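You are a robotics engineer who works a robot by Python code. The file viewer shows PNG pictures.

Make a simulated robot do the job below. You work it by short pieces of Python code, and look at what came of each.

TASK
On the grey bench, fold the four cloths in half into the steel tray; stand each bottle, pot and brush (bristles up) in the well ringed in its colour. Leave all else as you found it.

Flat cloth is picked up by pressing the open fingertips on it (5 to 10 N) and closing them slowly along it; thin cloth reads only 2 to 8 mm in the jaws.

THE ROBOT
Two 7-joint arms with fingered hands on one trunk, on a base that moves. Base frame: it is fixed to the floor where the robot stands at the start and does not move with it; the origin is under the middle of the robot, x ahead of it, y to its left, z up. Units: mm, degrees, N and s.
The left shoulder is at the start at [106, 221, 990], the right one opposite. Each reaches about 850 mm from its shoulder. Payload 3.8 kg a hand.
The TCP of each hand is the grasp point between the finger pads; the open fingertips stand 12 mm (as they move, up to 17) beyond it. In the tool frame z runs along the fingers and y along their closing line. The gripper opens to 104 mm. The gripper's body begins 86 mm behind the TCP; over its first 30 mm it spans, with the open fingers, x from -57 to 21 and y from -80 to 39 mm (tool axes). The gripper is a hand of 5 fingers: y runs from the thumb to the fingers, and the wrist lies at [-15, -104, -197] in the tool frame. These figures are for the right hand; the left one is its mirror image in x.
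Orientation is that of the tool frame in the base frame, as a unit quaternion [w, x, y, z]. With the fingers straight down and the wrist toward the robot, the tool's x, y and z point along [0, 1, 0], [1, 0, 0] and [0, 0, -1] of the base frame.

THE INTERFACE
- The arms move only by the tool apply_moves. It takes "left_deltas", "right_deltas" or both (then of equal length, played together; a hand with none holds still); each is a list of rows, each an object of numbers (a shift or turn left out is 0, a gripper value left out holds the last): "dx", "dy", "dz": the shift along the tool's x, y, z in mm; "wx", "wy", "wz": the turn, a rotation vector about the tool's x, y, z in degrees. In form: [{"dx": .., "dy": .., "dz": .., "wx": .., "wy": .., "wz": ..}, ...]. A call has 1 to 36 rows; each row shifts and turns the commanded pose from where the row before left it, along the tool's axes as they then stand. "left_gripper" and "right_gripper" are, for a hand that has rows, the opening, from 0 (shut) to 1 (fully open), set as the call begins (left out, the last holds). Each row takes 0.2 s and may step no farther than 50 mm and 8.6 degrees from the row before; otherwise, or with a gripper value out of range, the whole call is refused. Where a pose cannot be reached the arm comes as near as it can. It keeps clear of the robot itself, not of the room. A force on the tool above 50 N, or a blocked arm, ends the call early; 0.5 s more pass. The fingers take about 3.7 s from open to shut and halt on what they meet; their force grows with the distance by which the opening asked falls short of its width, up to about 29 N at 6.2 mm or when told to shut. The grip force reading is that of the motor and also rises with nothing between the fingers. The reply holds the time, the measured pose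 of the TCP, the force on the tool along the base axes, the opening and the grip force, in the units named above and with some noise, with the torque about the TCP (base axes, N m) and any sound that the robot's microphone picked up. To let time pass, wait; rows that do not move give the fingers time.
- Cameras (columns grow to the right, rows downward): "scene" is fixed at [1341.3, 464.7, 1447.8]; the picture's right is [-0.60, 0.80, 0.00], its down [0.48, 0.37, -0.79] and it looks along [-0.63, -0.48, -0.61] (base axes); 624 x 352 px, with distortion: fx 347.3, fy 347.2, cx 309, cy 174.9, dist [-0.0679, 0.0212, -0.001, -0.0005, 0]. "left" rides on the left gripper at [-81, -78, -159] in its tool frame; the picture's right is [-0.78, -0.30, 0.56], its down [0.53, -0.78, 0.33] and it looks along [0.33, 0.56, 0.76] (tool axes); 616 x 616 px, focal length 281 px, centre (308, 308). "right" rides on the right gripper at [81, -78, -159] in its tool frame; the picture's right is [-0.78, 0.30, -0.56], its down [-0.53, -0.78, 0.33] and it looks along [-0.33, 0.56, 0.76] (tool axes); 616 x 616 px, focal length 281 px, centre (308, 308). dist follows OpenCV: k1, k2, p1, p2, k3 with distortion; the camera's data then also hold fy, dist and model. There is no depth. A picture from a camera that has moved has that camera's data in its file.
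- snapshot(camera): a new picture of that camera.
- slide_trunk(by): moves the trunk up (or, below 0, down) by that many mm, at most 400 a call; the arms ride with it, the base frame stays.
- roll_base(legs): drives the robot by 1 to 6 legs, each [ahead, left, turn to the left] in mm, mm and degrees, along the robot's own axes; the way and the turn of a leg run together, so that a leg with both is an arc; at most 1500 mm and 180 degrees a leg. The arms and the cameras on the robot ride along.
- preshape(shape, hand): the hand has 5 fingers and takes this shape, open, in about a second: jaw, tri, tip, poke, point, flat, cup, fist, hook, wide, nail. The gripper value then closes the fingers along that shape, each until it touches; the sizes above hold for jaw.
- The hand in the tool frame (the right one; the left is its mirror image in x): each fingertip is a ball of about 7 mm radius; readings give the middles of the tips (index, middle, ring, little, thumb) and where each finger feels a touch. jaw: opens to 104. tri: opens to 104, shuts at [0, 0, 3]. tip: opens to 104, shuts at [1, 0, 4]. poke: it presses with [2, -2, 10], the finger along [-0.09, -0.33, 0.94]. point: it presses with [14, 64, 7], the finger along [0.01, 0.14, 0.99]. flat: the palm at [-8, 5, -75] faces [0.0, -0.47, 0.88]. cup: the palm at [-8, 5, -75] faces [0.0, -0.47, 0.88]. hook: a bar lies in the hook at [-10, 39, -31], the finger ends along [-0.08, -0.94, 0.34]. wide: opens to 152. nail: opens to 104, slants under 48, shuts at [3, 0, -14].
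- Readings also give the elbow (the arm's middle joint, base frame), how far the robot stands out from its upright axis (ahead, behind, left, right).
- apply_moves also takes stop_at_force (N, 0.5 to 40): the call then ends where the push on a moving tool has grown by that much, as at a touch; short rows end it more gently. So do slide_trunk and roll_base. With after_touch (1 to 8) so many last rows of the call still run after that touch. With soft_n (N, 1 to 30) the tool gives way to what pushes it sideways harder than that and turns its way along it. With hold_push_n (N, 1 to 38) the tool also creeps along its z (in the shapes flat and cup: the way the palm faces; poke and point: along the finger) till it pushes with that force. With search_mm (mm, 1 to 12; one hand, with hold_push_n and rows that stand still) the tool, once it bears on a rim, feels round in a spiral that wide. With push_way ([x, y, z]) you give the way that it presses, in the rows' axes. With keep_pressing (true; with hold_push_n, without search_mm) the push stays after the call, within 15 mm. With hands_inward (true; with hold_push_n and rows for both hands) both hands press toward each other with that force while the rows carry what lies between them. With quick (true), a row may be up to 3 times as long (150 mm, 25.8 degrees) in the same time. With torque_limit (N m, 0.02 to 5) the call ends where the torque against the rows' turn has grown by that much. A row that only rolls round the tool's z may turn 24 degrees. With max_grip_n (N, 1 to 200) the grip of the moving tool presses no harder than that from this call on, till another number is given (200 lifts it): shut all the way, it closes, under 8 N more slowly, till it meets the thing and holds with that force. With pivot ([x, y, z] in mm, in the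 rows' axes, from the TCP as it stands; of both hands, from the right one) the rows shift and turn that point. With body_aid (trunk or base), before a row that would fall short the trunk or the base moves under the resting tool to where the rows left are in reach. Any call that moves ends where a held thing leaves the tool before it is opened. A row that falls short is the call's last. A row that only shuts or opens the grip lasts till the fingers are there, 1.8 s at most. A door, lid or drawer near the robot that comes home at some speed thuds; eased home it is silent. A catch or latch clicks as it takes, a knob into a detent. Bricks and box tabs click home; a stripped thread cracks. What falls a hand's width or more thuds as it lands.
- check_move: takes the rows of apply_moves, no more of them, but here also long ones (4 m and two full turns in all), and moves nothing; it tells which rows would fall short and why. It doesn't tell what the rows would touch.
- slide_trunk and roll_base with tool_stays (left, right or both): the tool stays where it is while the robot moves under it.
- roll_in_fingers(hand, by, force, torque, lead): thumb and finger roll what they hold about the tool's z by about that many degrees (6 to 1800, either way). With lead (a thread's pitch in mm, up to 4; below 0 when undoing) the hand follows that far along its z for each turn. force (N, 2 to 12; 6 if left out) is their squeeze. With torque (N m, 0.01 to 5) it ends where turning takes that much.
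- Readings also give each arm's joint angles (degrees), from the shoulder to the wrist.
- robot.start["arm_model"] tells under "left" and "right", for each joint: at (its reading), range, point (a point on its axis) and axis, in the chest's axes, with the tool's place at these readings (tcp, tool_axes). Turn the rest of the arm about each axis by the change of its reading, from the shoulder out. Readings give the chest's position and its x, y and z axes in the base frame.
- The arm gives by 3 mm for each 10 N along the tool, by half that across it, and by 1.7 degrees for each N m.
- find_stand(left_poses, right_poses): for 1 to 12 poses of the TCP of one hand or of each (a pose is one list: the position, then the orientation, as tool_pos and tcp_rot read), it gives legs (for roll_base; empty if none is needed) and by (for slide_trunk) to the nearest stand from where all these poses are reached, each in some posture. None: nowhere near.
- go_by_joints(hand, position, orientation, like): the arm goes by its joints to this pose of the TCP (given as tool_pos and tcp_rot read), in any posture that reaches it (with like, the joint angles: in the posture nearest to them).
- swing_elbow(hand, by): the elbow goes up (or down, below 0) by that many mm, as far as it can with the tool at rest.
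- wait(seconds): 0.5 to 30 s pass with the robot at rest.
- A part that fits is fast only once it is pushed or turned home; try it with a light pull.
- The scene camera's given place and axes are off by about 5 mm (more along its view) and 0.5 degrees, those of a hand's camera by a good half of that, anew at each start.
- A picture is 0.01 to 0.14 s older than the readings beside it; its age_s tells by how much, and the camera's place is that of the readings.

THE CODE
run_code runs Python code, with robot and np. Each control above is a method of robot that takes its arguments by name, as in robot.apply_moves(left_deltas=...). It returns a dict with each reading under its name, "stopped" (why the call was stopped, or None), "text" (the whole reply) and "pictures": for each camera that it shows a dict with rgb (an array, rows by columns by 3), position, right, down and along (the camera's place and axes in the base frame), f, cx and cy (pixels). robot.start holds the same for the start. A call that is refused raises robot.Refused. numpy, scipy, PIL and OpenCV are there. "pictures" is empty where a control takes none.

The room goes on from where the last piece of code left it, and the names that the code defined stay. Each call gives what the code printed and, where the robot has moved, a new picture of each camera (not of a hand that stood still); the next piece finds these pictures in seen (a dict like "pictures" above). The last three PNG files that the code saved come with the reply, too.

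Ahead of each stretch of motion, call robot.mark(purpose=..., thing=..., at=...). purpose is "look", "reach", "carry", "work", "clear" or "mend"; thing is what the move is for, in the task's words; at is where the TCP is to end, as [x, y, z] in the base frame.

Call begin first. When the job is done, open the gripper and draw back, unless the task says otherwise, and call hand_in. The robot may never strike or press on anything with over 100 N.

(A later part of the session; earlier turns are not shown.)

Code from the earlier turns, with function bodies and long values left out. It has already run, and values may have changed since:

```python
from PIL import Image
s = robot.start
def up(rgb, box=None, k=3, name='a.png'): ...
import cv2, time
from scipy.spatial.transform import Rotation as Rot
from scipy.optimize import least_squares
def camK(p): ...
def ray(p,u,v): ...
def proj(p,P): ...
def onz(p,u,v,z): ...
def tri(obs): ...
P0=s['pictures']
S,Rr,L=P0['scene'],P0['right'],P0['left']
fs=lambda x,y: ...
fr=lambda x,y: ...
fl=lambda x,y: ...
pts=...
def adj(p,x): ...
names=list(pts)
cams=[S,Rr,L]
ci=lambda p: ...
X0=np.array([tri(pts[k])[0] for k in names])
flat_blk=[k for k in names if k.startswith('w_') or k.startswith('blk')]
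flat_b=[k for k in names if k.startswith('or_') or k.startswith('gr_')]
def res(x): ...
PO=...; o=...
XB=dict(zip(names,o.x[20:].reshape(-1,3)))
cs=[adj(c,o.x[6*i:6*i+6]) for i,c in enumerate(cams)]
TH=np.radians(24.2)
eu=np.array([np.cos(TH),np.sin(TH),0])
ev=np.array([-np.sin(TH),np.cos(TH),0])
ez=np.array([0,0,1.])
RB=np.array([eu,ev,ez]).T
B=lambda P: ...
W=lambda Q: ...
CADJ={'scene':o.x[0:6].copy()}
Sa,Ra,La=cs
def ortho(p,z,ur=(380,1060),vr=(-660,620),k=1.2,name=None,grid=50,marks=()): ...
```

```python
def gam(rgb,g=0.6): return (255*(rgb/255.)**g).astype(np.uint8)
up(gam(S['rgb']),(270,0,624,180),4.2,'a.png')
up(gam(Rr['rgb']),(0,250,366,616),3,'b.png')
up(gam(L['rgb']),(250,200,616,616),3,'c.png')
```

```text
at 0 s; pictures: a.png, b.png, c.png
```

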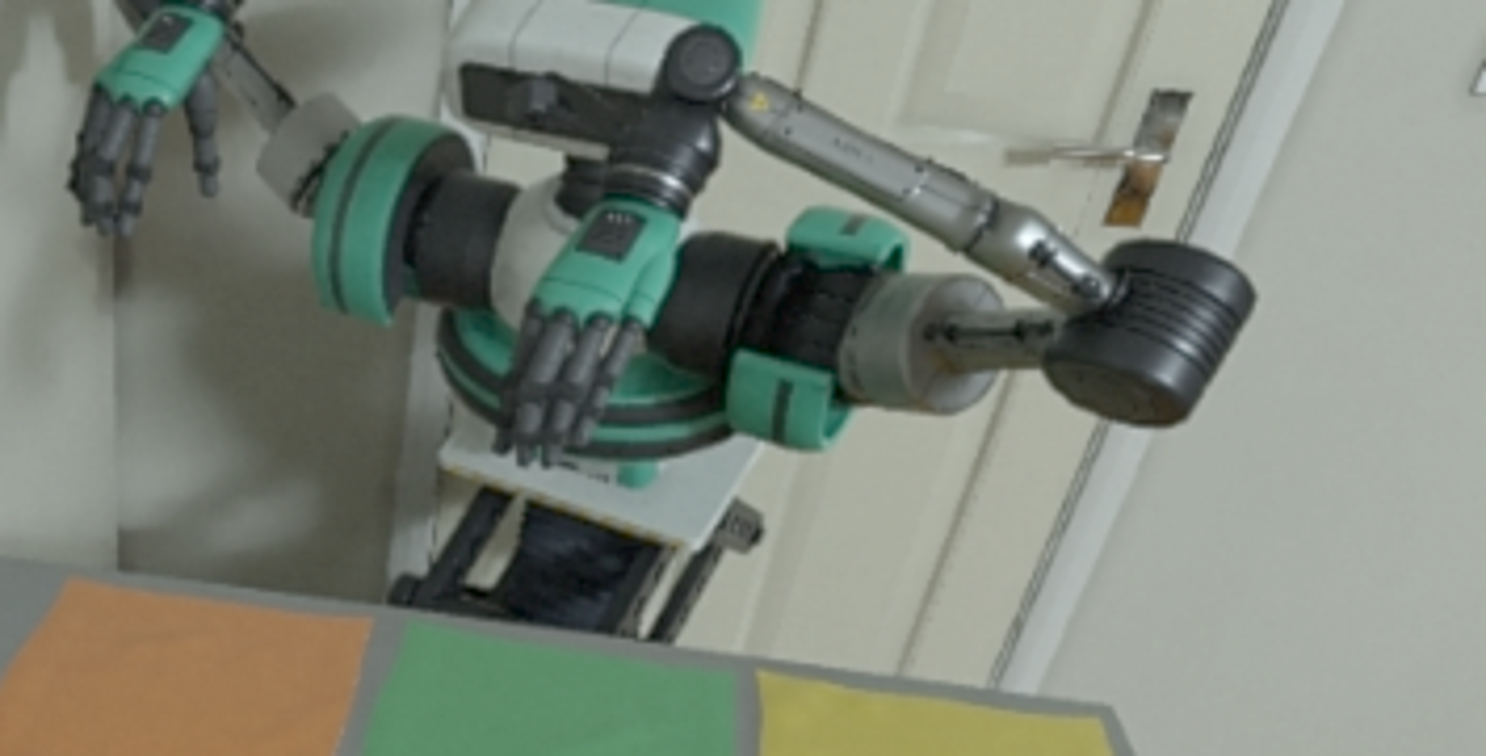

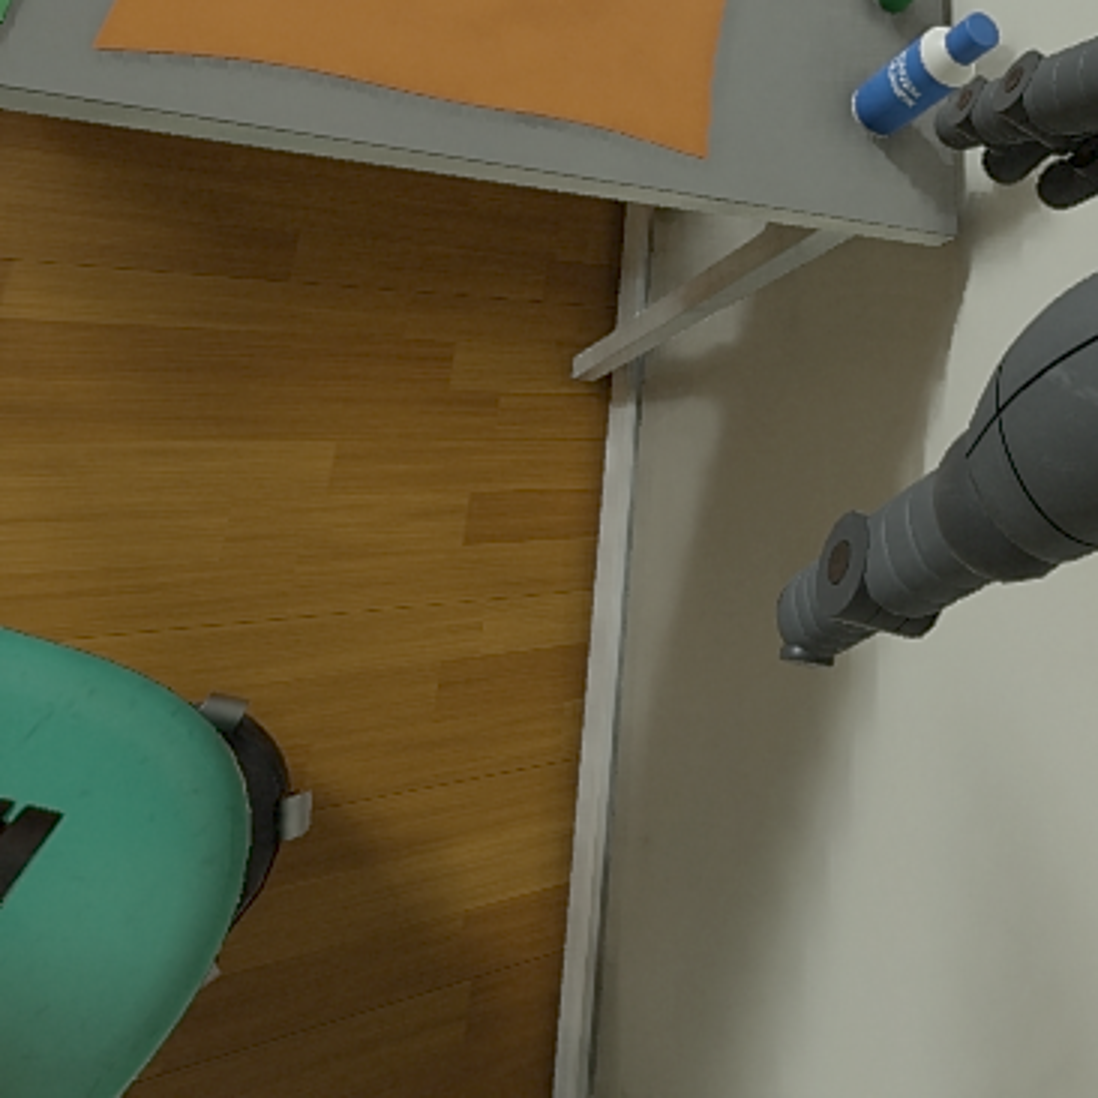

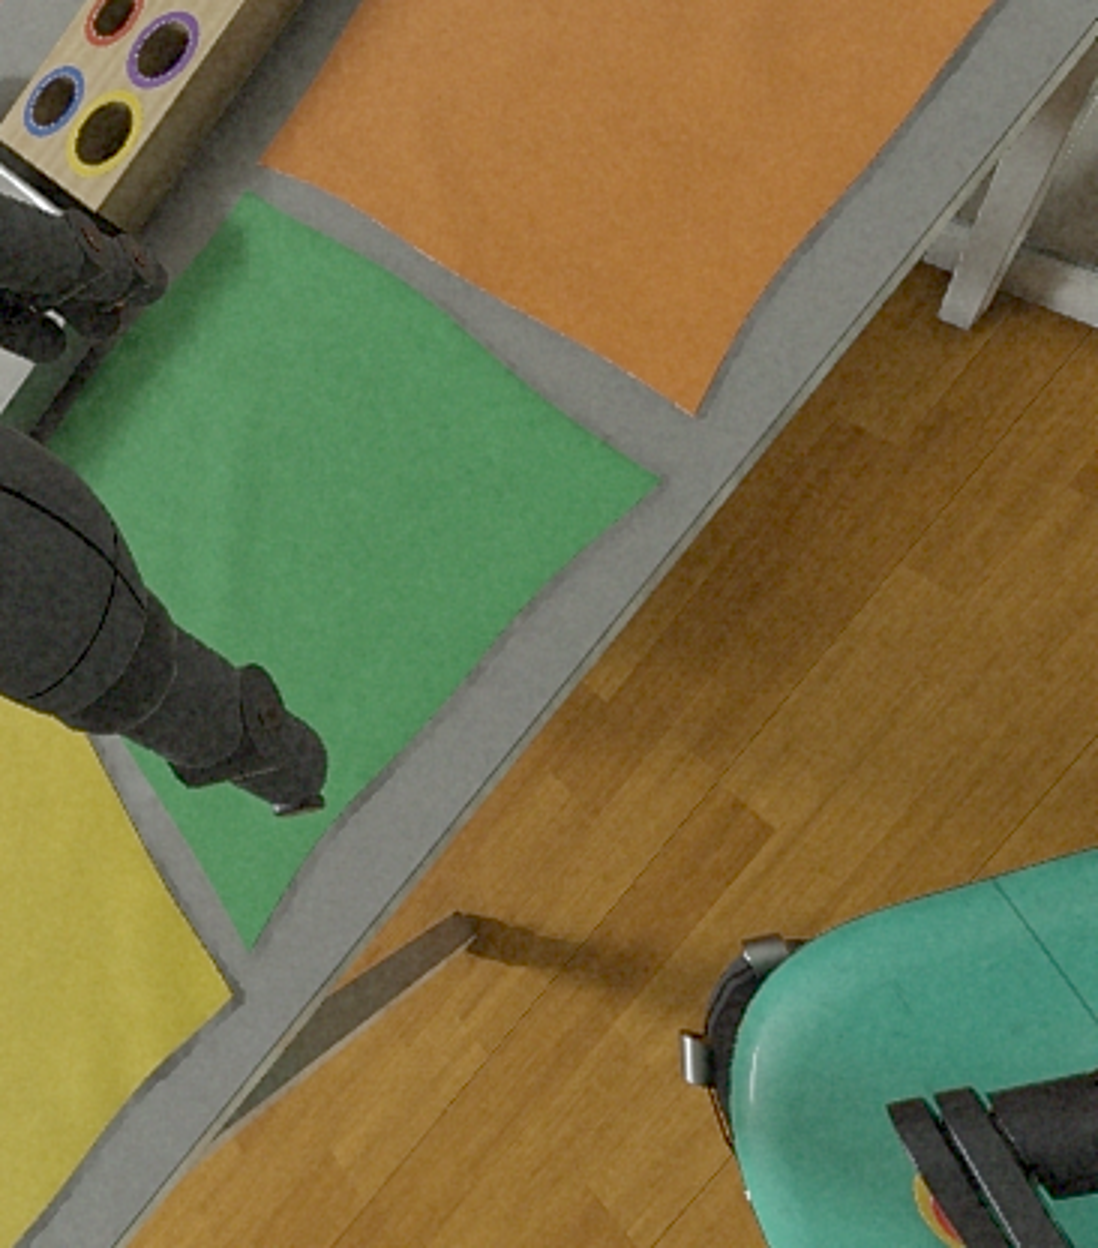

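```python
fb=lambda x,y:(x/3,250+y/3); fc=lambda x,y:(250+x/3,200+y/3); fa=lambda x,y:(270+x/4.2,y/4.2)
print('leg R',B(onz(Ra,*fb(572,378),0)),B(onz(Ra,*fb(595,381),0)),B(onz(La,*fc(940,318),0)),B(onz(La,*fc(968,328),0)))
print('leg L',B(onz(La,*fc(457,912),0)),B(onz(La,*fc(472,950),0)),B(onz(La,*fc(478,920),0)))
print('wall foot',B(onz(Ra,*fb(585,700),0)),B(onz(Ra,*fb(555,1090),0)))
for z in (50,150,250,350):
    print(z,'base R',[onz(Ra,*fb(*q),z)[:2] for q in [(0,628),(150,675),(215,693),(290,780),(312,810),(120,1095)]])
    print(z,'base L',[onz(La,*fc(*q),z)[:2] for q in [(1097,848),(800,940),(760,936),(682,1060),(770,1245)]])
print('ring centre etc. projected')
im=gam(S['rgb']).copy(); im=cv2.resize(im,None,fx=4,fy=4,interpolation=cv2.INTER_CUBIC)
def dr(im,p,Ps,col,k=4):
    uv=proj(p,Ps)*k+ (k-1)/2
    for a,b in zip(uv[:-1],uv[1:]): cv2.line(im,tuple(int(t) for t in a),tuple(int(t) for t in b),col,1)
Rc=np.array(s['chest axes']).T; Pc=np.array(s['chest position'])
t=np.linspace(0,2*np.pi,60)
for zz,col in ((-100,(255,0,0)),(-150,(255,255,0))):
    dr(im,Sa,Pc+(np.stack([150*np.cos(t),150*np.sin(t),zz+0*t],1))@Rc.T,col)
dr(im,Sa,[[0,0,0],[0,0,1100]],(255,0,255))
for z in range(500,1100,100): dr(im,Sa,[[0,0,z],[100,0,z]],(255,0,255))
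Image.fromarray(im[0:750,1100:2400]).save('a.png')
print(robot.check_move(left_deltas=[{'dy':300,'dz':180}])['text'])
print(robot.find_stand(right_poses=[[1088,-44,870,0,0.707,0.707,0]]))
```

```text
leg R [ 442.4 -550.     0. ] [ 439.4 -580.7    0. ] [ 470.  -547.5    0. ] [ 444.9 -549.1    0. ]
leg L [470.6 327.3   0. ] [436.5 343.6  -0. ] [450.1 314.1   0. ]
wall foot [  53.6 -602.2    0. ] [-310.1 -604.     0. ]
50 base R [array([205.7,  19. ]), array([ 204.5, -107.1]), array([ 205.7, -165. ]), array([ 158.3, -269. ]), array([ 141. , -302.1]), array([ -66.5, -282.5])]
50 base L [array([199.9, -88. ]), array([195.4, 162.4]), array([206.1, 192.8]), array([134.8, 316.1]), array([  5.5, 319.9])]
150 base R [array([217.5,   4.7]), array([ 216.5, -110.8]), array([ 217.6, -163.8]), array([ 174.1, -259.1]), array([ 158.3, -289.4]), array([ -31.7, -271.5])]
150 base L [array([216.1, -76.5]), array([212. , 151.8]), array([221.8, 179.5]), array([156.8, 291.9]), array([ 38.9, 295.4])]
250 base R [array([229.4,  -9.6]), array([ 228.4, -114.5]), array([ 229.4, -162.7]), array([ 190. , -249.2]), array([ 175.6, -276.7]), array([   3. , -260.4])]
250 base L [array([232.3, -65. ]), array([228.6, 141.2]), array([237.5, 166.2]), array([178.8, 267.8]), array([ 72.2, 270.9])]
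350 base R [array([241.3, -23.8]), array([ 240.4, -118.2]), array([ 241.3, -161.5]), array([ 205.9, -239.3]), array([ 192.9, -264. ]), array([  37.8, -249.3])]
350 base L [array([248.5, -53.5]), array([245.2, 130.6]), array([253.1, 152.9]), array([200.7, 243.6]), array([105.6, 246.4])]
ring centre etc. projected
every row is in reach
left fingertips at the last pose, as now bent (base frame): [[818.0, 114.0, 836.0], [819.0, 131.0, 835.0], [820.0, 147.0, 839.0], [817.0, 162.0, 858.0], [701.0, 120.0, 838.0]]
{'stopped': None, 'text': 'legs: [[375.0, -75.0, 0.0], [0.0, 0.0, 30.0]]\nby: 100.0', 'legs': [[375.0, -75.0, 0.0], [0.0, 0.0, 30.0]], 'by': 100.0, 'pictures': {}}
at 0 s; pictures: scene, a.png
```

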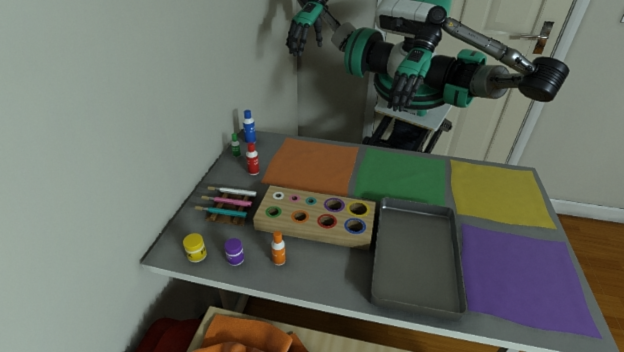

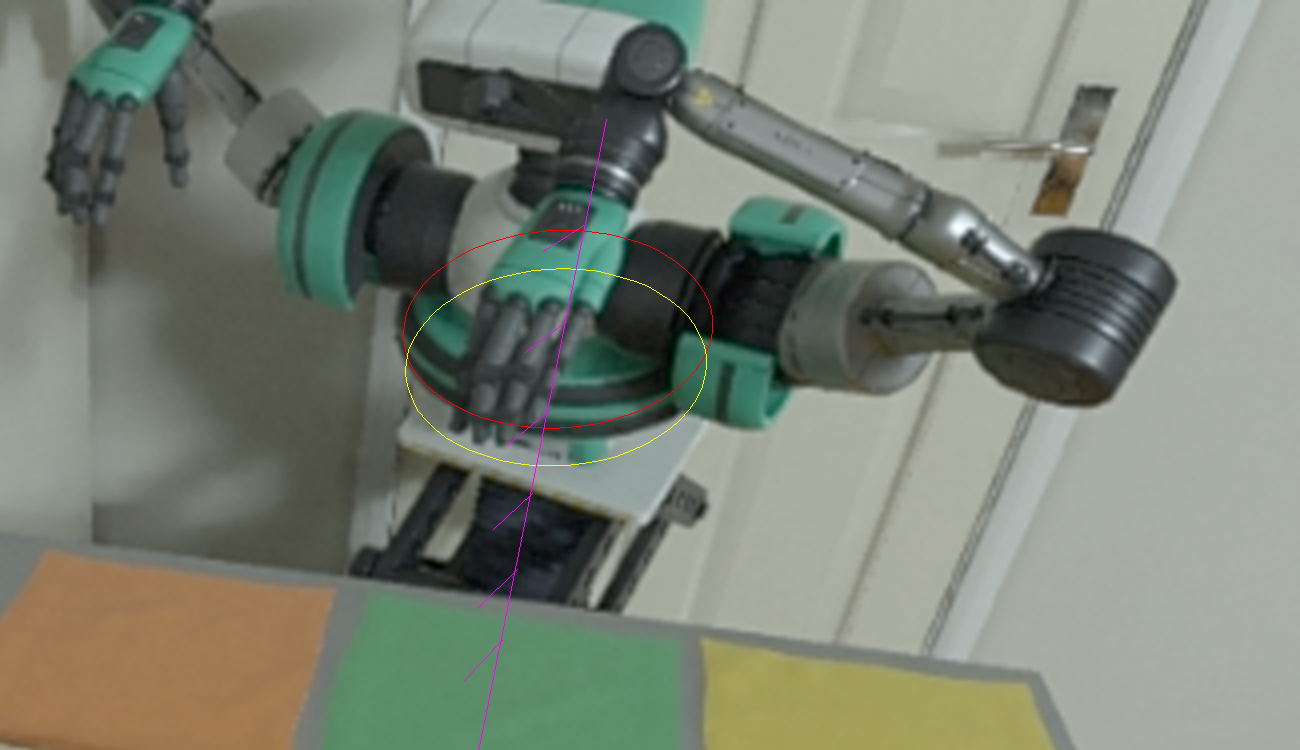

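```python
AM=s['arm_model']
def rodr(a,t):
    K=np.array([[0,-a[2],a[1]],[a[2],0,-a[0]],[-a[1],a[0],0]]); return np.eye(3)+np.sin(t)*K+(1-np.cos(t))*K@K
ARM={}
for h in AM:
    m=AM[h]; ax=np.array(m['axis'],float); ax/=np.linalg.norm(ax,axis=1)[:,None]
    R0=np.array(m['tool_axes']).T; U,_,Vt=np.linalg.svd(R0)
    ARM[h]=dict(at=np.array(m['at']),rng=np.array(m['range']),pt=np.array(m['point']),ax=ax,tcp=np.array(m['tcp']),R=U@Vt)
def fk(h,q):
    m=ARM[h]; R=np.eye(3); t=np.zeros(3); P=[];A=[]
    for i in range(7):
        P.append(R@m['pt'][i]+t); A.append(R@m['ax'][i])
        Ri=rodr(m['ax'][i],np.radians(q[i]-m['at'][i])); ti=m['pt'][i]-Ri@m['pt'][i]
        t=R@ti+t; R=R@Ri
    return R@m['tcp']+t,R@m['R'],np.array(P),np.array(A)
def q2R(q): return Rot.from_quat([q[1],q[2],q[3],q[0]]).as_matrix()
def R2q(R):
    x,y,z,w=Rot.from_matrix(R).as_quat(); return [float(w),float(x),float(y),float(z)]
for h in ARM:
    p,R,P,A=fk(h,s[h+'_joint angles']); print(h,Pc+Rc@p,s[h+'_tool_pos'],Pc+Rc@P[3],s[h+'_elbow'],Pc+Rc@P[1], R.T@(P[5]-p),R.T@(P[6]-p),R.T@A[6])
    p,R,P,A=fk(h,[0,0,0,2,0,0,0]); print(P,np.round(A,2).tolist(),p,np.round(R,2).tolist(),np.linalg.norm(P[5]-P[1]))
# symmetric plate corners
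def sym(a,b):
    f=lambda x:np.r_[proj(Sa,[x[0],-x[1],x[2]])[0]-a,proj(Sa,[x[0],x[1],x[2]])[0]-b]
    r=least_squares(f,[50,100,800]); return r.x,r.fun
print('plate',sym(np.array(fa(440,465))-.5,np.array(fa(700,545))-.5))
# tray rim
for z in (850,855,860,865):
    print(z,[B(onz(Sa,130+x/3-.5,90+y/3-.5,z))[:2] for x,y in [(755,322),(972,352),(1012,672),(722,630)]],[B(onz(Ra,x/4-.5,y/4-.5,z))[:2] for x,y in [(5,178),(125,5)]],[B(onz(La,200+x/3.5-.5,y/3.5-.5,z))[:2] for x,y in [(68,812),(240,945)]])
up(gam(S['rgb']),(355,185,485,325),9,'a.png')
```

```text
left [ 460.5  121.1 1021.1] [461.1, 121.2, 1020.9] [ 273.2  433.2 1104.8] [273.1, 433.2, 1105.0] [106.1 221.1 989.8] [  15.1 -104.4 -197.2] [  15.1  -71.3 -153.3] [-0.  -0.6 -0.8]
[[  39.6  152.1    0.2]
 [  39.6  221.1    0.2]
 [  39.5  221.1  -87.4]
 [  69.3  221.2 -291.8]
 [  43.4  221.1 -397.7]
 [  51.2  221.  -620.5]
 [  53.1  221.  -675.5]] [[0.0, -1.0, 0.0], [1.0, 0.0, 0.0], [-0.0, 0.0, 1.0], [0.0, -1.0, 0.0], [-0.04, 0.0, 1.0], [0.0, -1.0, 0.0], [-0.04, 0.0, 1.0]] [  23.6  206.  -842. ] [[-0.0, 0.82, -0.57], [1.0, 0.0, -0.0], [-0.0, -0.57, -0.82]] 620.8202148721299
right [ 425.8 -231.3 1085.1] [426.0, -231.1, 1085.0] [ 106.7 -463.6 1155.1] [107.1, -463.1, 1155.3] [ 106.1 -221.1  989.8] [ -15.  -104.4 -197.3] [ -15.   -71.4 -153.3] [-0.   0.6  0.8]
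[[  39.6 -152.1    0.2]
 [  39.6 -221.1    0.2]
 [  39.7 -221.1  -87.4]
 [  69.3 -221.1 -291.8]
 [  43.4 -221.1 -397.8]
 [  51.3 -221.3 -620.7]
 [  53.3 -221.2 -675.6]] [[0.0, -1.0, 0.0], [-1.0, 0.0, -0.0], [0.0, -0.0, -1.0], [0.0, -1.0, 0.0], [0.04, -0.0, -1.0], [0.0, -1.0, 0.0], [0.04, -0.0, -1.0]] [  23.9 -206.3 -842.2] [[-0.0, 0.82, -0.57], [1.0, 0.0, -0.0], [-0.0, -0.57, -0.82]] 621.0043364669737
plate (array([ 56.8, 142. , 742.5]), array([ 0.2, -0.7, -0.2,  0.6]))
850 [array([705.4, -92.1]), array([701.3,  92.7]), array([1006.5,   91.2]), array([1016.1,  -92. ])] [array([730.3, -89.3]), array([841.9, -92.9])] [array([1012.2,  -89.5]), array([780.7, -92.5])]
855 [array([711.3, -92.4]), array([707.3,  90.8]), array([1009.9,   89.4]), array([1019.4,  -92.3])] [array([724.2, -91.8]), array([834.4, -95.3])] [array([1002.5,  -90. ]), array([774.5, -92.9])]
860 [array([717.2, -92.7]), array([713.2,  89. ]), array([1013.3,   87.6]), array([1022.7,  -92.6])] [array([718.1, -94.2]), array([826.8, -97.7])] [array([992.8, -90.4]), array([768.3, -93.3])]
865 [array([723.1, -93. ]), array([719.2,  87.2]), array([1016.7,   85.8]), array([1026. ,  -92.9])] [array([712. , -96.7]), array([ 819.3, -100.1])] [array([983.2, -90.9]), array([762.1, -93.6])]
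at 0 s; pictures: a.png
```

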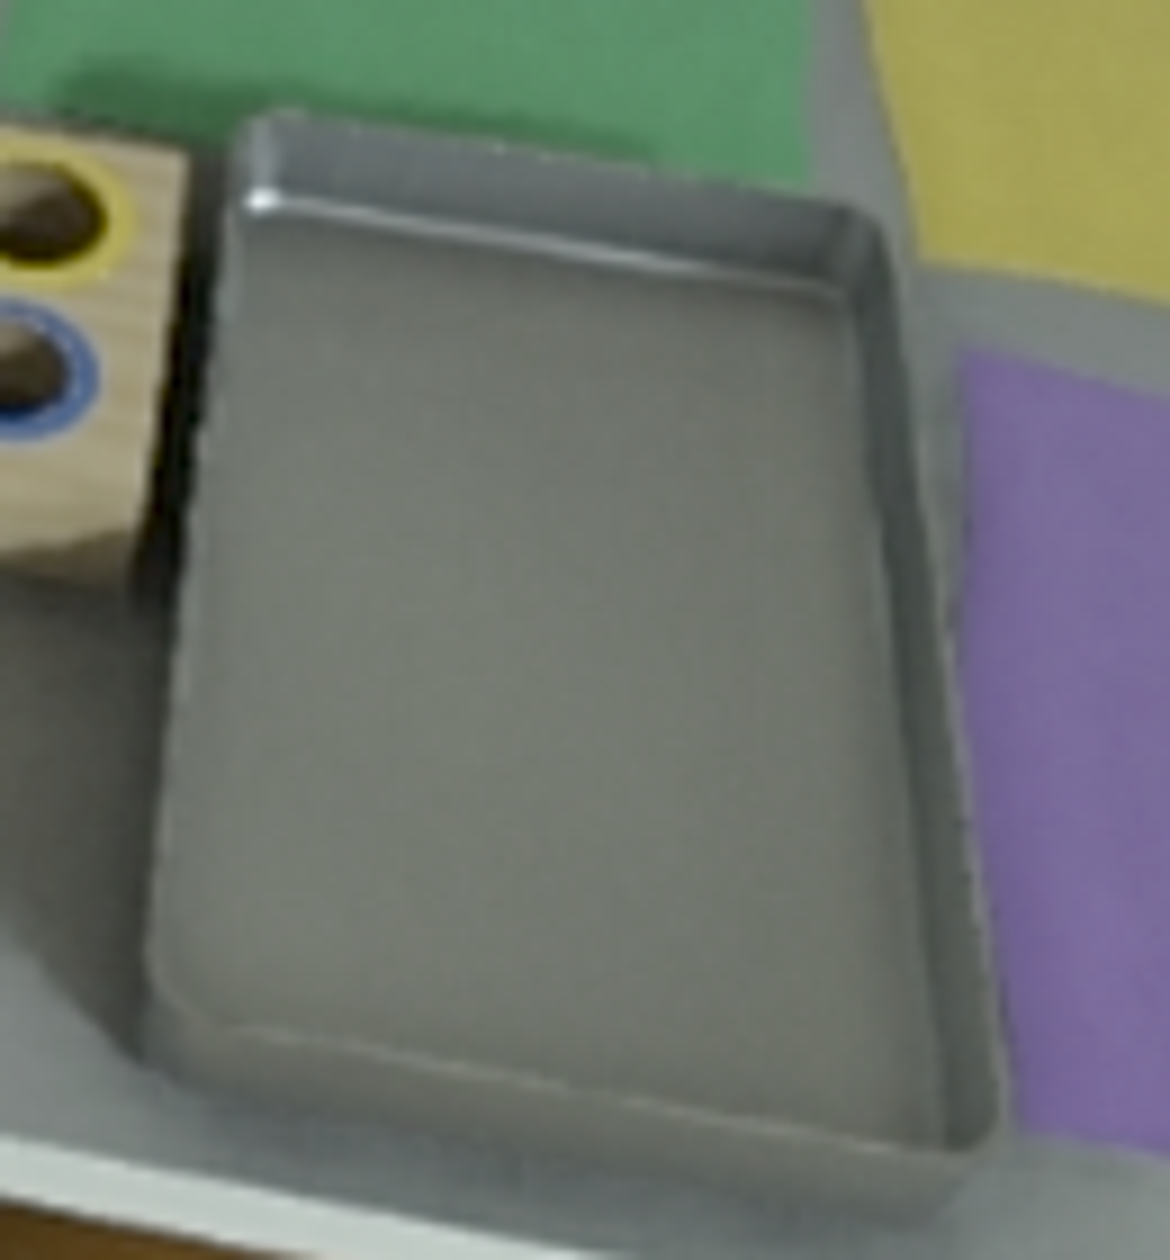

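```python
def Rt(yaw,tx=0,ty=0):
    """tool in bench axes: y heading yaw, z down; then tilts about own x, own y"""
    a=np.radians(yaw); y=np.array([np.cos(a),np.sin(a),0]); z=np.array([0,0,-1.]); x=np.cross(y,z)
    return np.array([x,y,z]).T@Rot.from_rotvec([np.radians(tx),0,0]).as_matrix()@Rot.from_rotvec([0,np.radians(ty),0]).as_matrix()
def Rz(a): return rodr([0,0,1.],np.radians(a))
def chest(st):
    u,v,hd,dz=st
    R=Rz(hd); return np.array([u,v,dz])+R@(Pc-[1.5,0,0]),R@Rc
def ik1(h,p,R,q0,it=60):
    q=np.array(q0,float); lo,hi=ARM[h]['rng'].T
    for _ in range(it):
        pp,RR,P,A=fk(h,q)
        e=np.r_[(p-pp)/200,Rot.from_matrix(R@RR.T).as_rotvec()]
        if np.abs(e).max()<1e-4: return q,True
        J=np.vstack([np.cross(A,pp-P).T/200,A.T])
        dq=J.T@np.linalg.solve(J@J.T+1e-3*np.eye(6),e)
        dq*=min(1,0.4/np.abs(dq).max())
        q=q+np.degrees(dq)
    return q,False
def family(h,p,R,q0,n=70,step=6):
    q,ok=ik1(h,p,R,q0)
    if not ok: return []
    out=[q]
    for sg in (1,-1):
        qq=q.copy(); prev=None
        for i in range(n//2):
            pp,RR,P,A=fk(h,qq); J=np.vstack([np.cross(A,pp-P).T/200,A.T]); nv=np.linalg.svd(J)[2][-1]
            if prev is None: nv=nv*np.sign(nv[2]+1e-9)*sg
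            elif nv@prev<0: nv=-nv
            prev=nv; qq,ok=ik1(h,p,R,qq+nv*step,10)
            if not ok: break
            out.append(qq) if sg>0 else out.insert(0,qq)
    return out
def margin(h,q):
    lo,hi=ARM[h]['rng'].T; return float(np.minimum(q-lo,hi-q).min())
SEED={'left':np.array([70,70,-60,90,90,-70,30.]),'right':np.array([60,75,60,90,90,-70,30.])}
SEED={'left':np.array(s['left_joint angles']),'right':np.array(s['right_joint angles'])}
def study(h,st,pos,R,show=True,seed=None):
    C,RC=chest(st); p=RC.T@(np.array(pos)-C); r=RC.T@R
    F=[q for q in family(h,p,r,SEED[h] if seed is None else seed) if margin(h,q)>0]
    if not F:
        if show: print(h,pos,'none')
        return None
    best=max(F,key=lambda q:margin(h,q)); el=lambda q:C+RC@fk(h,q)[2][3]
    if show: print(h,pos,'m%.0f'%margin(h,best),np.round(best).astype(int),'el',np.round(el(best)),'range',np.round(el(F[0])),np.round(el(F[-1])))
    return best
for dz in (120,220):
  print('dz',dz)
  for nm,st,c in [('orange',(80,-60,-10,dz),(566,-306)),('green',(120,0,0,dz),(565,-36)),('yellow',(120,60,0,dz),(568,233)),('purple',(300,0,0,dz),(861,233)),('tray',(300,0,0,dz),(864,0))]:
    print(nm,st)
    for z in (833,990):
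        study('left',st,(c[0]+88,c[1],z),Rt(-90)); study('right',st,(c[0]-88,c[1],z),Rt(90))
```

```text
dz 120
orange (80, -60, -10, 120)
left (654, -306, 833) m27 [102   4 -92  59 103 -51 -32] el [ 506.   82. 1068.] range [ 493.   42. 1164.] [411. -14. 947.]
right (478, -306, 833) m27 [-39 117  40 117 133 -48 -76] el [ 239. -568. 1169.] range [ 269. -527. 1241.] [ 223. -579. 1115.]
left (654, -306, 990) m27 [118   4 -89  59 113 -62 -28] el [ 506.   82. 1152.] range [ 472.   57. 1239.] [ 449.  -23. 1020.]
right (478, -306, 990) m27 [-37 110  66 117 135 -71 -60] el [ 209. -576. 1170.] range [ 200. -528. 1281.] [ 217. -580. 1127.]
green (120, 0, 0, 120)
left (653, -36, 833) m53 [ 94  30 -82  91  96 -58 -35] el [ 483.  341. 1039.] range [ 494.  282. 1210.] [378. 116. 882.]
right (477, -36, 833) m8 [-56 127  59 136  91 -34 -15] el [ 417. -440. 1144.] range [ 430. -371. 1257.] [ 412. -447. 1121.]
left (653, -36, 990) m50 [116  30 -85  92 114 -65 -31] el [ 490.  342. 1140.] range [ 451.  298. 1280.] [469. 182. 951.]
right (477, -36, 990) m8 [-58 122  94 136 113 -59 -14] el [ 398. -454. 1150.] range [ 327. -389. 1328.] [ 404. -453. 1131.]
yellow (120, 60, 0, 120)
left (656, 233, 833) m47 [ 86  58 -72  97 108 -68 -59] el [ 393.  513. 1044.] range [ 426.  474. 1201.] [383. 349. 872.]
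right (480, 233, 833) none
left (656, 233, 990) m39 [117  59 -86  97 124 -76 -53] el [ 400.  516. 1133.] range [ 382.  475. 1264.] [440. 421. 968.]
right (480, 233, 990) none
purple (300, 0, 0, 120)
left (949, 233, 833) m40 [101  41 -89  55 124 -75 -83] el [ 642.  390. 1075.] range [ 657.  367. 1144.] [657. 241. 961.]
right (773, 233, 833) none
left (949, 233, 990) m29 [ 123   41 -100   55  135  -85  -76] el [ 640.  389. 1158.] range [ 637.  369. 1211.] [ 671.  323. 1039.]
right (773, 233, 990) none
tray (300, 0, 0, 120)
left (952, 0, 833) m40 [102  17 -91  54 118 -63 -63] el [ 690.  278. 1071.] range [ 695.  251. 1143.] [644. 122. 971.]
right (776, 0, 833) m5 [-59 142  65 108 114 -37 -36] el [ 649. -380. 1143.] range [ 652. -361. 1184.] [ 647. -387. 1120.]
left (952, 0, 990) m40 [117  17 -88  54 123 -75 -55] el [ 690.  278. 1145.] range [ 677.  257. 1214.] [ 672.  120. 1043.]
right (776, 0, 990) m9 [-56 138  87 109 118 -59 -27] el [ 635. -394. 1166.] range [ 605. -363. 1272.] [ 642. -393. 1131.]
dz 220
orange (80, -60, -10, 220)
left (654, -306, 833) m22 [ 90  -1 -89  48  99 -47 -42] el [ 486.   60. 1110.] range [ 491.   27. 1187.] [ 403.   -8. 1032.]
right (478, -306, 833) m35 [ 102   65 -112  109  117  -47  -75] el [ 246. -570. 1179.] range [ 287. -550. 1246.] [ 185. -358.  926.]
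left (654, -306, 990) m28 [108   5 -91  62 107 -54 -30] el [ 510.   86. 1200.] range [ 488.   51. 1295.] [ 426.  -15. 1067.]
right (478, -306, 990) m25 [-37 112  50 119 131 -57 -68] el [ 218. -575. 1265.] range [ 243. -520. 1371.] [ 213. -581. 1217.]
green (120, 0, 0, 220)
left (653, -36, 833) m50 [ 88  27 -90  84  96 -48 -43] el [ 479.  326. 1107.] range [ 513.  266. 1243.] [347. 107. 969.]
right (477, -36, 833) m7 [-59 139  43 127  74 -16  -4] el [ 458. -397. 1233.] range [ 472. -368. 1268.] [ 447. -412. 1211.]
left (653, -36, 990) m51 [ 97  30 -78  93  98 -64 -32] el [ 487.  342. 1157.] range [ 479.  291. 1339.] [406. 130. 998.]
right (477, -36, 990) m6 [-58 122  73 138  99 -45 -15] el [ 402. -453. 1240.] range [ 390. -367. 1403.] [ 401. -455. 1220.]
yellow (120, 60, 0, 220)
left (656, 233, 833) m55 [ 79  54 -78  89 107 -59 -68] el [ 397.  499. 1114.] range [ 456.  458. 1248.] [362. 258. 951.]
right (480, 233, 833) none
left (656, 233, 990) m46 [100  60 -81  98 115 -69 -57] el [ 396.  518. 1184.] range [ 407.  483. 1320.] [ 404.  382. 1000.]
right (480, 233, 990) none
purple (300, 0, 0, 220)
left (949, 233, 833) m41 [ 89  34 -83  43 120 -72 -92] el [ 649.  359. 1122.] range [ 668.  345. 1175.] [ 662.  213. 1068.]
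right (773, 233, 833) none
left (949, 233, 990) m36 [108  42 -91  58 126 -79 -79] el [ 640.  396. 1202.] range [ 649.  370. 1276.] [ 658.  286. 1077.]
right (773, 233, 990) none
tray (300, 0, 0, 220)
left (952, 0, 833) m33 [ 92  10 -89  41 117 -59 -73] el [ 683.  245. 1120.] range [ 696.  225. 1172.] [ 640.  124. 1064.]
right (776, 0, 833) none
left (952, 0, 990) m41 [107  18 -88  56 118 -67 -59] el [ 691.  284. 1195.] range [ 689.  258. 1273.] [ 652.  117. 1092.]
right (776, 0, 990) m8 [-58 139  72 110 115 -45 -32] el [ 641. -390. 1253.] range [ 637. -365. 1316.] [ 641. -395. 1229.]
at 0 s; pictures: none, as the robot has not moved
```

```python
SEED={'left':np.array([95,40,-85,90,100,-60,-30.]),'right':np.array([95,40,-85,90,100,-60,-30.])}
for dz in (120,220):
  print('dz',dz)
  for nm,st,c in [('orange',(80,-60,-10,dz),(566,-306)),('green',(120,0,0,dz),(565,-36)),('yellow',(120,60,0,dz),(568,233)),('purple',(300,0,0,dz),(861,233)),('tray',(300,0,0,dz),(864,0))]:
    print(nm,st)
    for z in (833,990):
        study('left',st,(c[0]+88,c[1],z),Rt(-90)); study('right',st,(c[0]-88,c[1],z),Rt(90))
```

```text
dz 120
orange (80, -60, -10, 120)
left (654, -306, 833) m27 [100   4 -88  59  99 -53 -32] el [ 505.   82. 1059.] range [ 495.   46. 1160.] [412. -14. 947.]
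right (478, -306, 833) m27 [ 123   69 -119  117  123  -55  -69] el [ 226. -577. 1126.] range [ 244. -562. 1185.] [ 212. -433.  859.]
left (654, -306, 990) m27 [118   4 -89  59 113 -62 -28] el [ 506.   82. 1152.] range [ 472.   57. 1239.] [ 449.  -23. 1020.]
right (478, -306, 990) m27 [ 143   70 -114  117  135  -71  -59] el [ 209. -576. 1169.] range [ 202. -559. 1227.] [ 283. -500.  950.]
green (120, 0, 0, 120)
left (653, -36, 833) m53 [ 92  30 -81  91  95 -59 -35] el [ 482.  340. 1034.] range [ 494.  284. 1207.] [376. 111. 884.]
right (477, -36, 833) m8 [ 141   45 -137  136  101  -22  -17] el [ 426. -412. 1204.] range [ 430. -377. 1251.] [ 257. -233.  818.]
left (653, -36, 990) m49 [115  30 -84  92 113 -66 -30] el [ 491.  341. 1136.] range [ 452.  300. 1277.] [471. 190. 953.]
right (477, -36, 990) m8 [ 161   52 -125  136  134  -42  -28] el [ 362. -436. 1255.] range [ 350. -421. 1284.] [ 423. -303.  909.]
yellow (120, 60, 0, 120)
left (656, 233, 833) m47 [ 88  58 -75  97 110 -66 -60] el [ 394.  513. 1050.] range [ 425.  476. 1199.] [383. 345. 871.]
right (480, 233, 833) m34 [ 110   12 -103  110   77  -41   14] el [ 516. -192. 1103.] range [ 459.  -92. 1272.] [275. -37. 849.]
left (656, 233, 990) m39 [116  59 -86  97 124 -76 -53] el [ 400.  516. 1132.] range [ 382.  476. 1263.] [441. 419. 967.]
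right (480, 233, 990) m34 [134  13 -97 110 108 -45   6] el [ 492. -199. 1225.] range [ 411. -153. 1337.] [411. -41. 918.]
purple (300, 0, 0, 120)
left (949, 233, 833) m39 [102  41 -90  55 125 -75 -83] el [ 642.  390. 1076.] range [ 657.  367. 1145.] [657. 242. 961.]
right (773, 233, 833) m22 [ 98  -1 -90  76  88 -51 -16] el [ 690. -185. 1051.] range [ 669. -128. 1198.] [574. -91. 909.]
left (949, 233, 990) m29 [ 123   41 -100   55  135  -85  -76] el [ 640.  389. 1159.] range [ 637.  368. 1211.] [ 671.  323. 1039.]
right (773, 233, 990) m22 [120  -1 -89  76 108 -57 -14] el [ 691. -185. 1163.] range [ 636. -150. 1275.] [641. -92. 992.]
tray (300, 0, 0, 120)
left (952, 0, 833) m40 [103  17 -92  54 119 -63 -63] el [ 690.  277. 1072.] range [ 695.  254. 1139.] [643. 116. 974.]
right (776, 0, 833) m36 [ 114   40 -108  108  108  -41  -33] el [ 647. -387. 1120.] range [ 650. -318. 1238.] [ 524. -166.  847.]
left (952, 0, 990) m40 [117  17 -88  54 122 -75 -55] el [ 691.  278. 1145.] range [ 677.  257. 1214.] [ 672.  119. 1043.]
right (776, 0, 990) m35 [ 132   41 -102  109  124  -54  -31] el [ 629. -391. 1193.] range [ 593. -342. 1300.] [ 638. -250.  934.]
dz 220
orange (80, -60, -10, 220)
left (654, -306, 833) m22 [ 90  -1 -90  48  99 -46 -42] el [ 486.   60. 1111.] range [ 491.   26. 1188.] [ 400.  -13. 1033.]
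right (478, -306, 833) m35 [ 102   65 -111  109  116  -47  -75] el [ 245. -570. 1178.] range [ 286. -551. 1245.] [ 186. -356.  925.]
left (654, -306, 990) m28 [107   5 -90  62 105 -55 -29] el [ 510.   86. 1196.] range [ 489.   53. 1293.] [ 423.  -19. 1067.]
right (478, -306, 990) m25 [ 133   70 -120  119  127  -60  -66] el [ 216. -578. 1245.] range [ 223. -565. 1295.] [ 237. -463.  987.]
green (120, 0, 0, 220)
left (653, -36, 833) m50 [ 87  27 -88  84  95 -49 -43] el [ 477.  326. 1102.] range [ 513.  268. 1241.] [348. 114. 966.]
right (477, -36, 833) m17 [ 112   47 -128  127   75  -24  -10] el [ 442. -418. 1200.] range [ 474. -363. 1273.] [ 176. -106.  944.]
left (653, -36, 990) m51 [ 97  30 -78  93  98 -64 -32] el [ 487.  342. 1157.] range [ 479.  291. 1339.] [406. 130. 998.]
right (477, -36, 990) m6 [ 155   44 -139  138  123  -24  -29] el [ 399. -410. 1352.] range [ 393. -381. 1389.] [ 326. -283.  941.]
yellow (120, 60, 0, 220)
left (656, 233, 833) m55 [ 79  54 -78  89 107 -58 -68] el [ 397.  499. 1115.] range [ 456.  458. 1249.] [361. 259. 951.]
right (480, 233, 833) m36 [ 78  13 -91 103  58 -51   0] el [ 471. -199. 1055.] range [ 486.  -61. 1299.] [223. -37. 944.]
left (656, 233, 990) m46 [100  60 -81  98 115 -69 -57] el [ 396.  518. 1184.] range [ 407.  482. 1321.] [ 404.  384. 1001.]
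right (480, 233, 990) m32 [ 129   10 -109  112   95  -33   12] el [ 504. -182. 1297.] range [ 440. -114. 1403.] [316. -32. 962.]
purple (300, 0, 0, 220)
left (949, 233, 833) m41 [ 87  33 -78  43 116 -73 -92] el [ 647.  358. 1116.] range [ 668.  346. 1174.] [ 668.  202. 1082.]
right (773, 233, 833) m19 [ 86  -4 -91  67  81 -46 -23] el [ 668. -172. 1091.] range [ 675. -109. 1229.] [549. -94. 988.]
left (949, 233, 990) m36 [109  42 -93  58 128 -78 -80] el [ 641.  396. 1206.] range [ 648.  372. 1273.] [ 657.  290. 1077.]
right (773, 233, 990) m22 [106  -1 -89  78  94 -54 -14] el [ 696. -188. 1190.] range [ 658. -137. 1332.] [ 599.  -92. 1032.]
tray (300, 0, 0, 220)
left (952, 0, 833) m33 [ 92  10 -89  41 116 -59 -73] el [ 683.  245. 1119.] range [ 696.  226. 1171.] [ 640.  123. 1065.]
right (776, 0, 833) m43 [  95   38 -102  101   96  -39  -36] el [ 643. -377. 1141.] range [ 680. -304. 1268.] [ 473. -112.  946.]
left (952, 0, 990) m41 [108  18 -90  56 120 -66 -59] el [ 691.  284. 1199.] range [ 688.  256. 1276.] [ 653.  121. 1090.]
right (776, 0, 990) m34 [ 126   40 -112  110  118  -42  -34] el [ 640. -387. 1266.] range [ 628. -324. 1371.] [ 567. -201.  966.]
at 0 s; pictures: none, as the robot has not moved
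```

```python
ST={'r':s}
LOG=[]
def keep(r):
    ST['r']=r; LOG.append({k:v for k,v in r.items() if k not in('pictures',)}); return r
def pose(h,r=None):
    r=r or ST['r']; return B(r[h+'_tool_pos']),RB.T@q2R(r[h+'_tcp_rot'])
def stand(r=None):
    r=r or ST['r']; x,y,hd=r['robot x, y, heading']; p=B([x,y,0]); return p[0],p[1],hd-np.degrees(TH)
def rep(r=None,hands=('left','right')):
    r=r or ST['r']
    print('t',r['clock'],'stopped',r['stopped'],'stand',np.round(stand(r),1),'chest',B(r['chest position']))
    for h in hands:
        p,R=pose(h,r)
        print(' ',h,p,'yaw %.1f'%np.degrees(np.arctan2(R[1,1],R[0,1])),'z',np.round(R[:,2],3).tolist(),'F',B(r[h+'_ft_force']),'T',np.round(R.T@B(r[h+'_torque']),3).tolist(),'gap',r[h+'_finger_gap'],'gf',r[h+'_finger_force'])
        print('    q',np.round(r[h+'_joint angles']).astype(int),'el',B(r[h+'_elbow']),'tips',r[h+'_fingertips'])
    for k in r:
        if k not in s and k!='pictures': print('  ',k,r[k])
def mark(p,thing,at): robot.mark(purpose=p,thing=thing,at=[round(float(t),1) for t in W(at)])
mark('reach','orange cloth',(654,-308,838))
r=keep(robot.slide_trunk(by=150,tool_stays='both')); print(r['text']); rep()
```

```text
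clock: 2.7
left_tool_pos: [461.5, 121.2, 1020.5]
left_tcp_rot: [-0.004, 0.71, 0.705, -0.002]
left_ft_force: [-0.2, 0.1, 0.3]
left_torque: [0.0, -0.03, -0.01]
left_finger_gap: 103.8
left_finger_force: 0.0
left_shape: jaw
left_fingertips: [[-6.2, 57.6, 3.4], [11.1, 59.4, 4.5], [28.1, 60.4, -0.7], [43.1, 57.1, -19.5], [0.6, -59.4, 1.3]]
left_joint angles: [118.0, 53.9, -101.3, 127.5, 67.7, -77.0, 76.7]
left_elbow: [230.1, 440.0, 1227.9]
right_tool_pos: [426.9, -230.9, 1084.9]
right_tcp_rot: [0.001, 0.708, 0.706, 0.003]
right_ft_force: [0.3, 0.1, 0.1]
right_torque: [-0.01, 0.03, 0.0]
right_finger_gap: 103.8
right_finger_force: 0.2
right_shape: jaw
right_fingertips: [[6.4, 58.5, 2.4], [-10.6, 59.4, 3.9], [-28.1, 59.3, 0.5], [-43.0, 57.6, -18.4], [-0.2, -59.1, 1.4]]
right_joint angles: [3.4, 118.8, 21.8, 133.5, 90.9, -59.0, 59.0]
right_elbow: [82.0, -472.0, 1312.2]
trunk travel left (down, up): [-241.0, 215.0]
robot x, y, heading: [1.5, 0.0, 0.2]
stands out: [540.0, 380.0, 500.0, 550.0]
chest position: [6.1, -0.1, 1168.2]
chest axes: [[0.9924, 0.0, -0.1234], [0.0, 1.0, 0.0], [0.1234, 0.0, 0.9924]]
t 2.7 stopped None stand [  1.4  -0.6 -24. ] chest [   5.5   -2.6 1168.2]
  left [ 470.6  -78.6 1020.5] yaw -24.6 z [-0.007, 0.006, -1.0] F [-0.1  0.2  0.3] T [-0.03, 0.0, 0.01] gap 103.8 gf 0.0
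    q [ 118   54 -101  128   68  -77   77] el [ 390.2  307.  1227.9] tips [[-6.2, 57.6, 3.4], [11.1, 59.4, 4.5], [28.1, 60.4, -0.7], [43.1, 57.1, -19.5], [0.6, -59.4, 1.3]]
  right [ 294.7 -385.6 1084.9] yaw -24.4 z [0.006, 0.0, -1.0] F [ 0.3 -0.   0.1] T [0.03, -0.01, 0.0] gap 103.8 gf 0.2
    q [  3 119  22 134  91 -59  59] el [-118.7 -464.1 1312.2] tips [[6.4, 58.5, 2.4], [-10.6, 59.4, 3.9], [-28.1, 59.3, 0.5], [-43.0, 57.6, -18.4], [-0.2, -59.1, 1.4]]
at 3 s; pictures: scene
```

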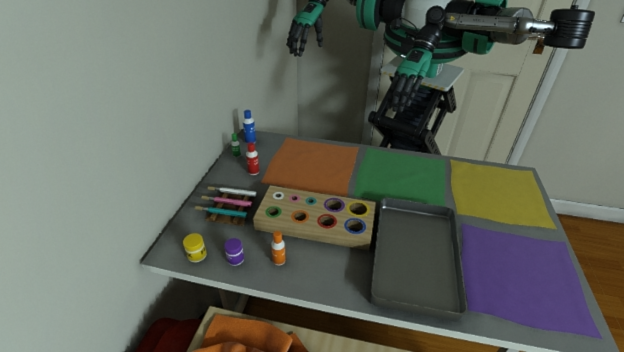

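```python
r=ST['r']; Pc2=np.array(r['chest position']); Rc2=np.array(r['chest axes']).T
sc=seen['scene']
def SC(p): return adj(p,CADJ['scene'])
im=cv2.resize(gam(sc['rgb'],0.5),None,fx=7,fy=7,interpolation=cv2.INTER_CUBIC)
Image.fromarray(im[0:1200,2400:3500]).save('a.png')
```

```text
at 3 s; pictures: a.png
```

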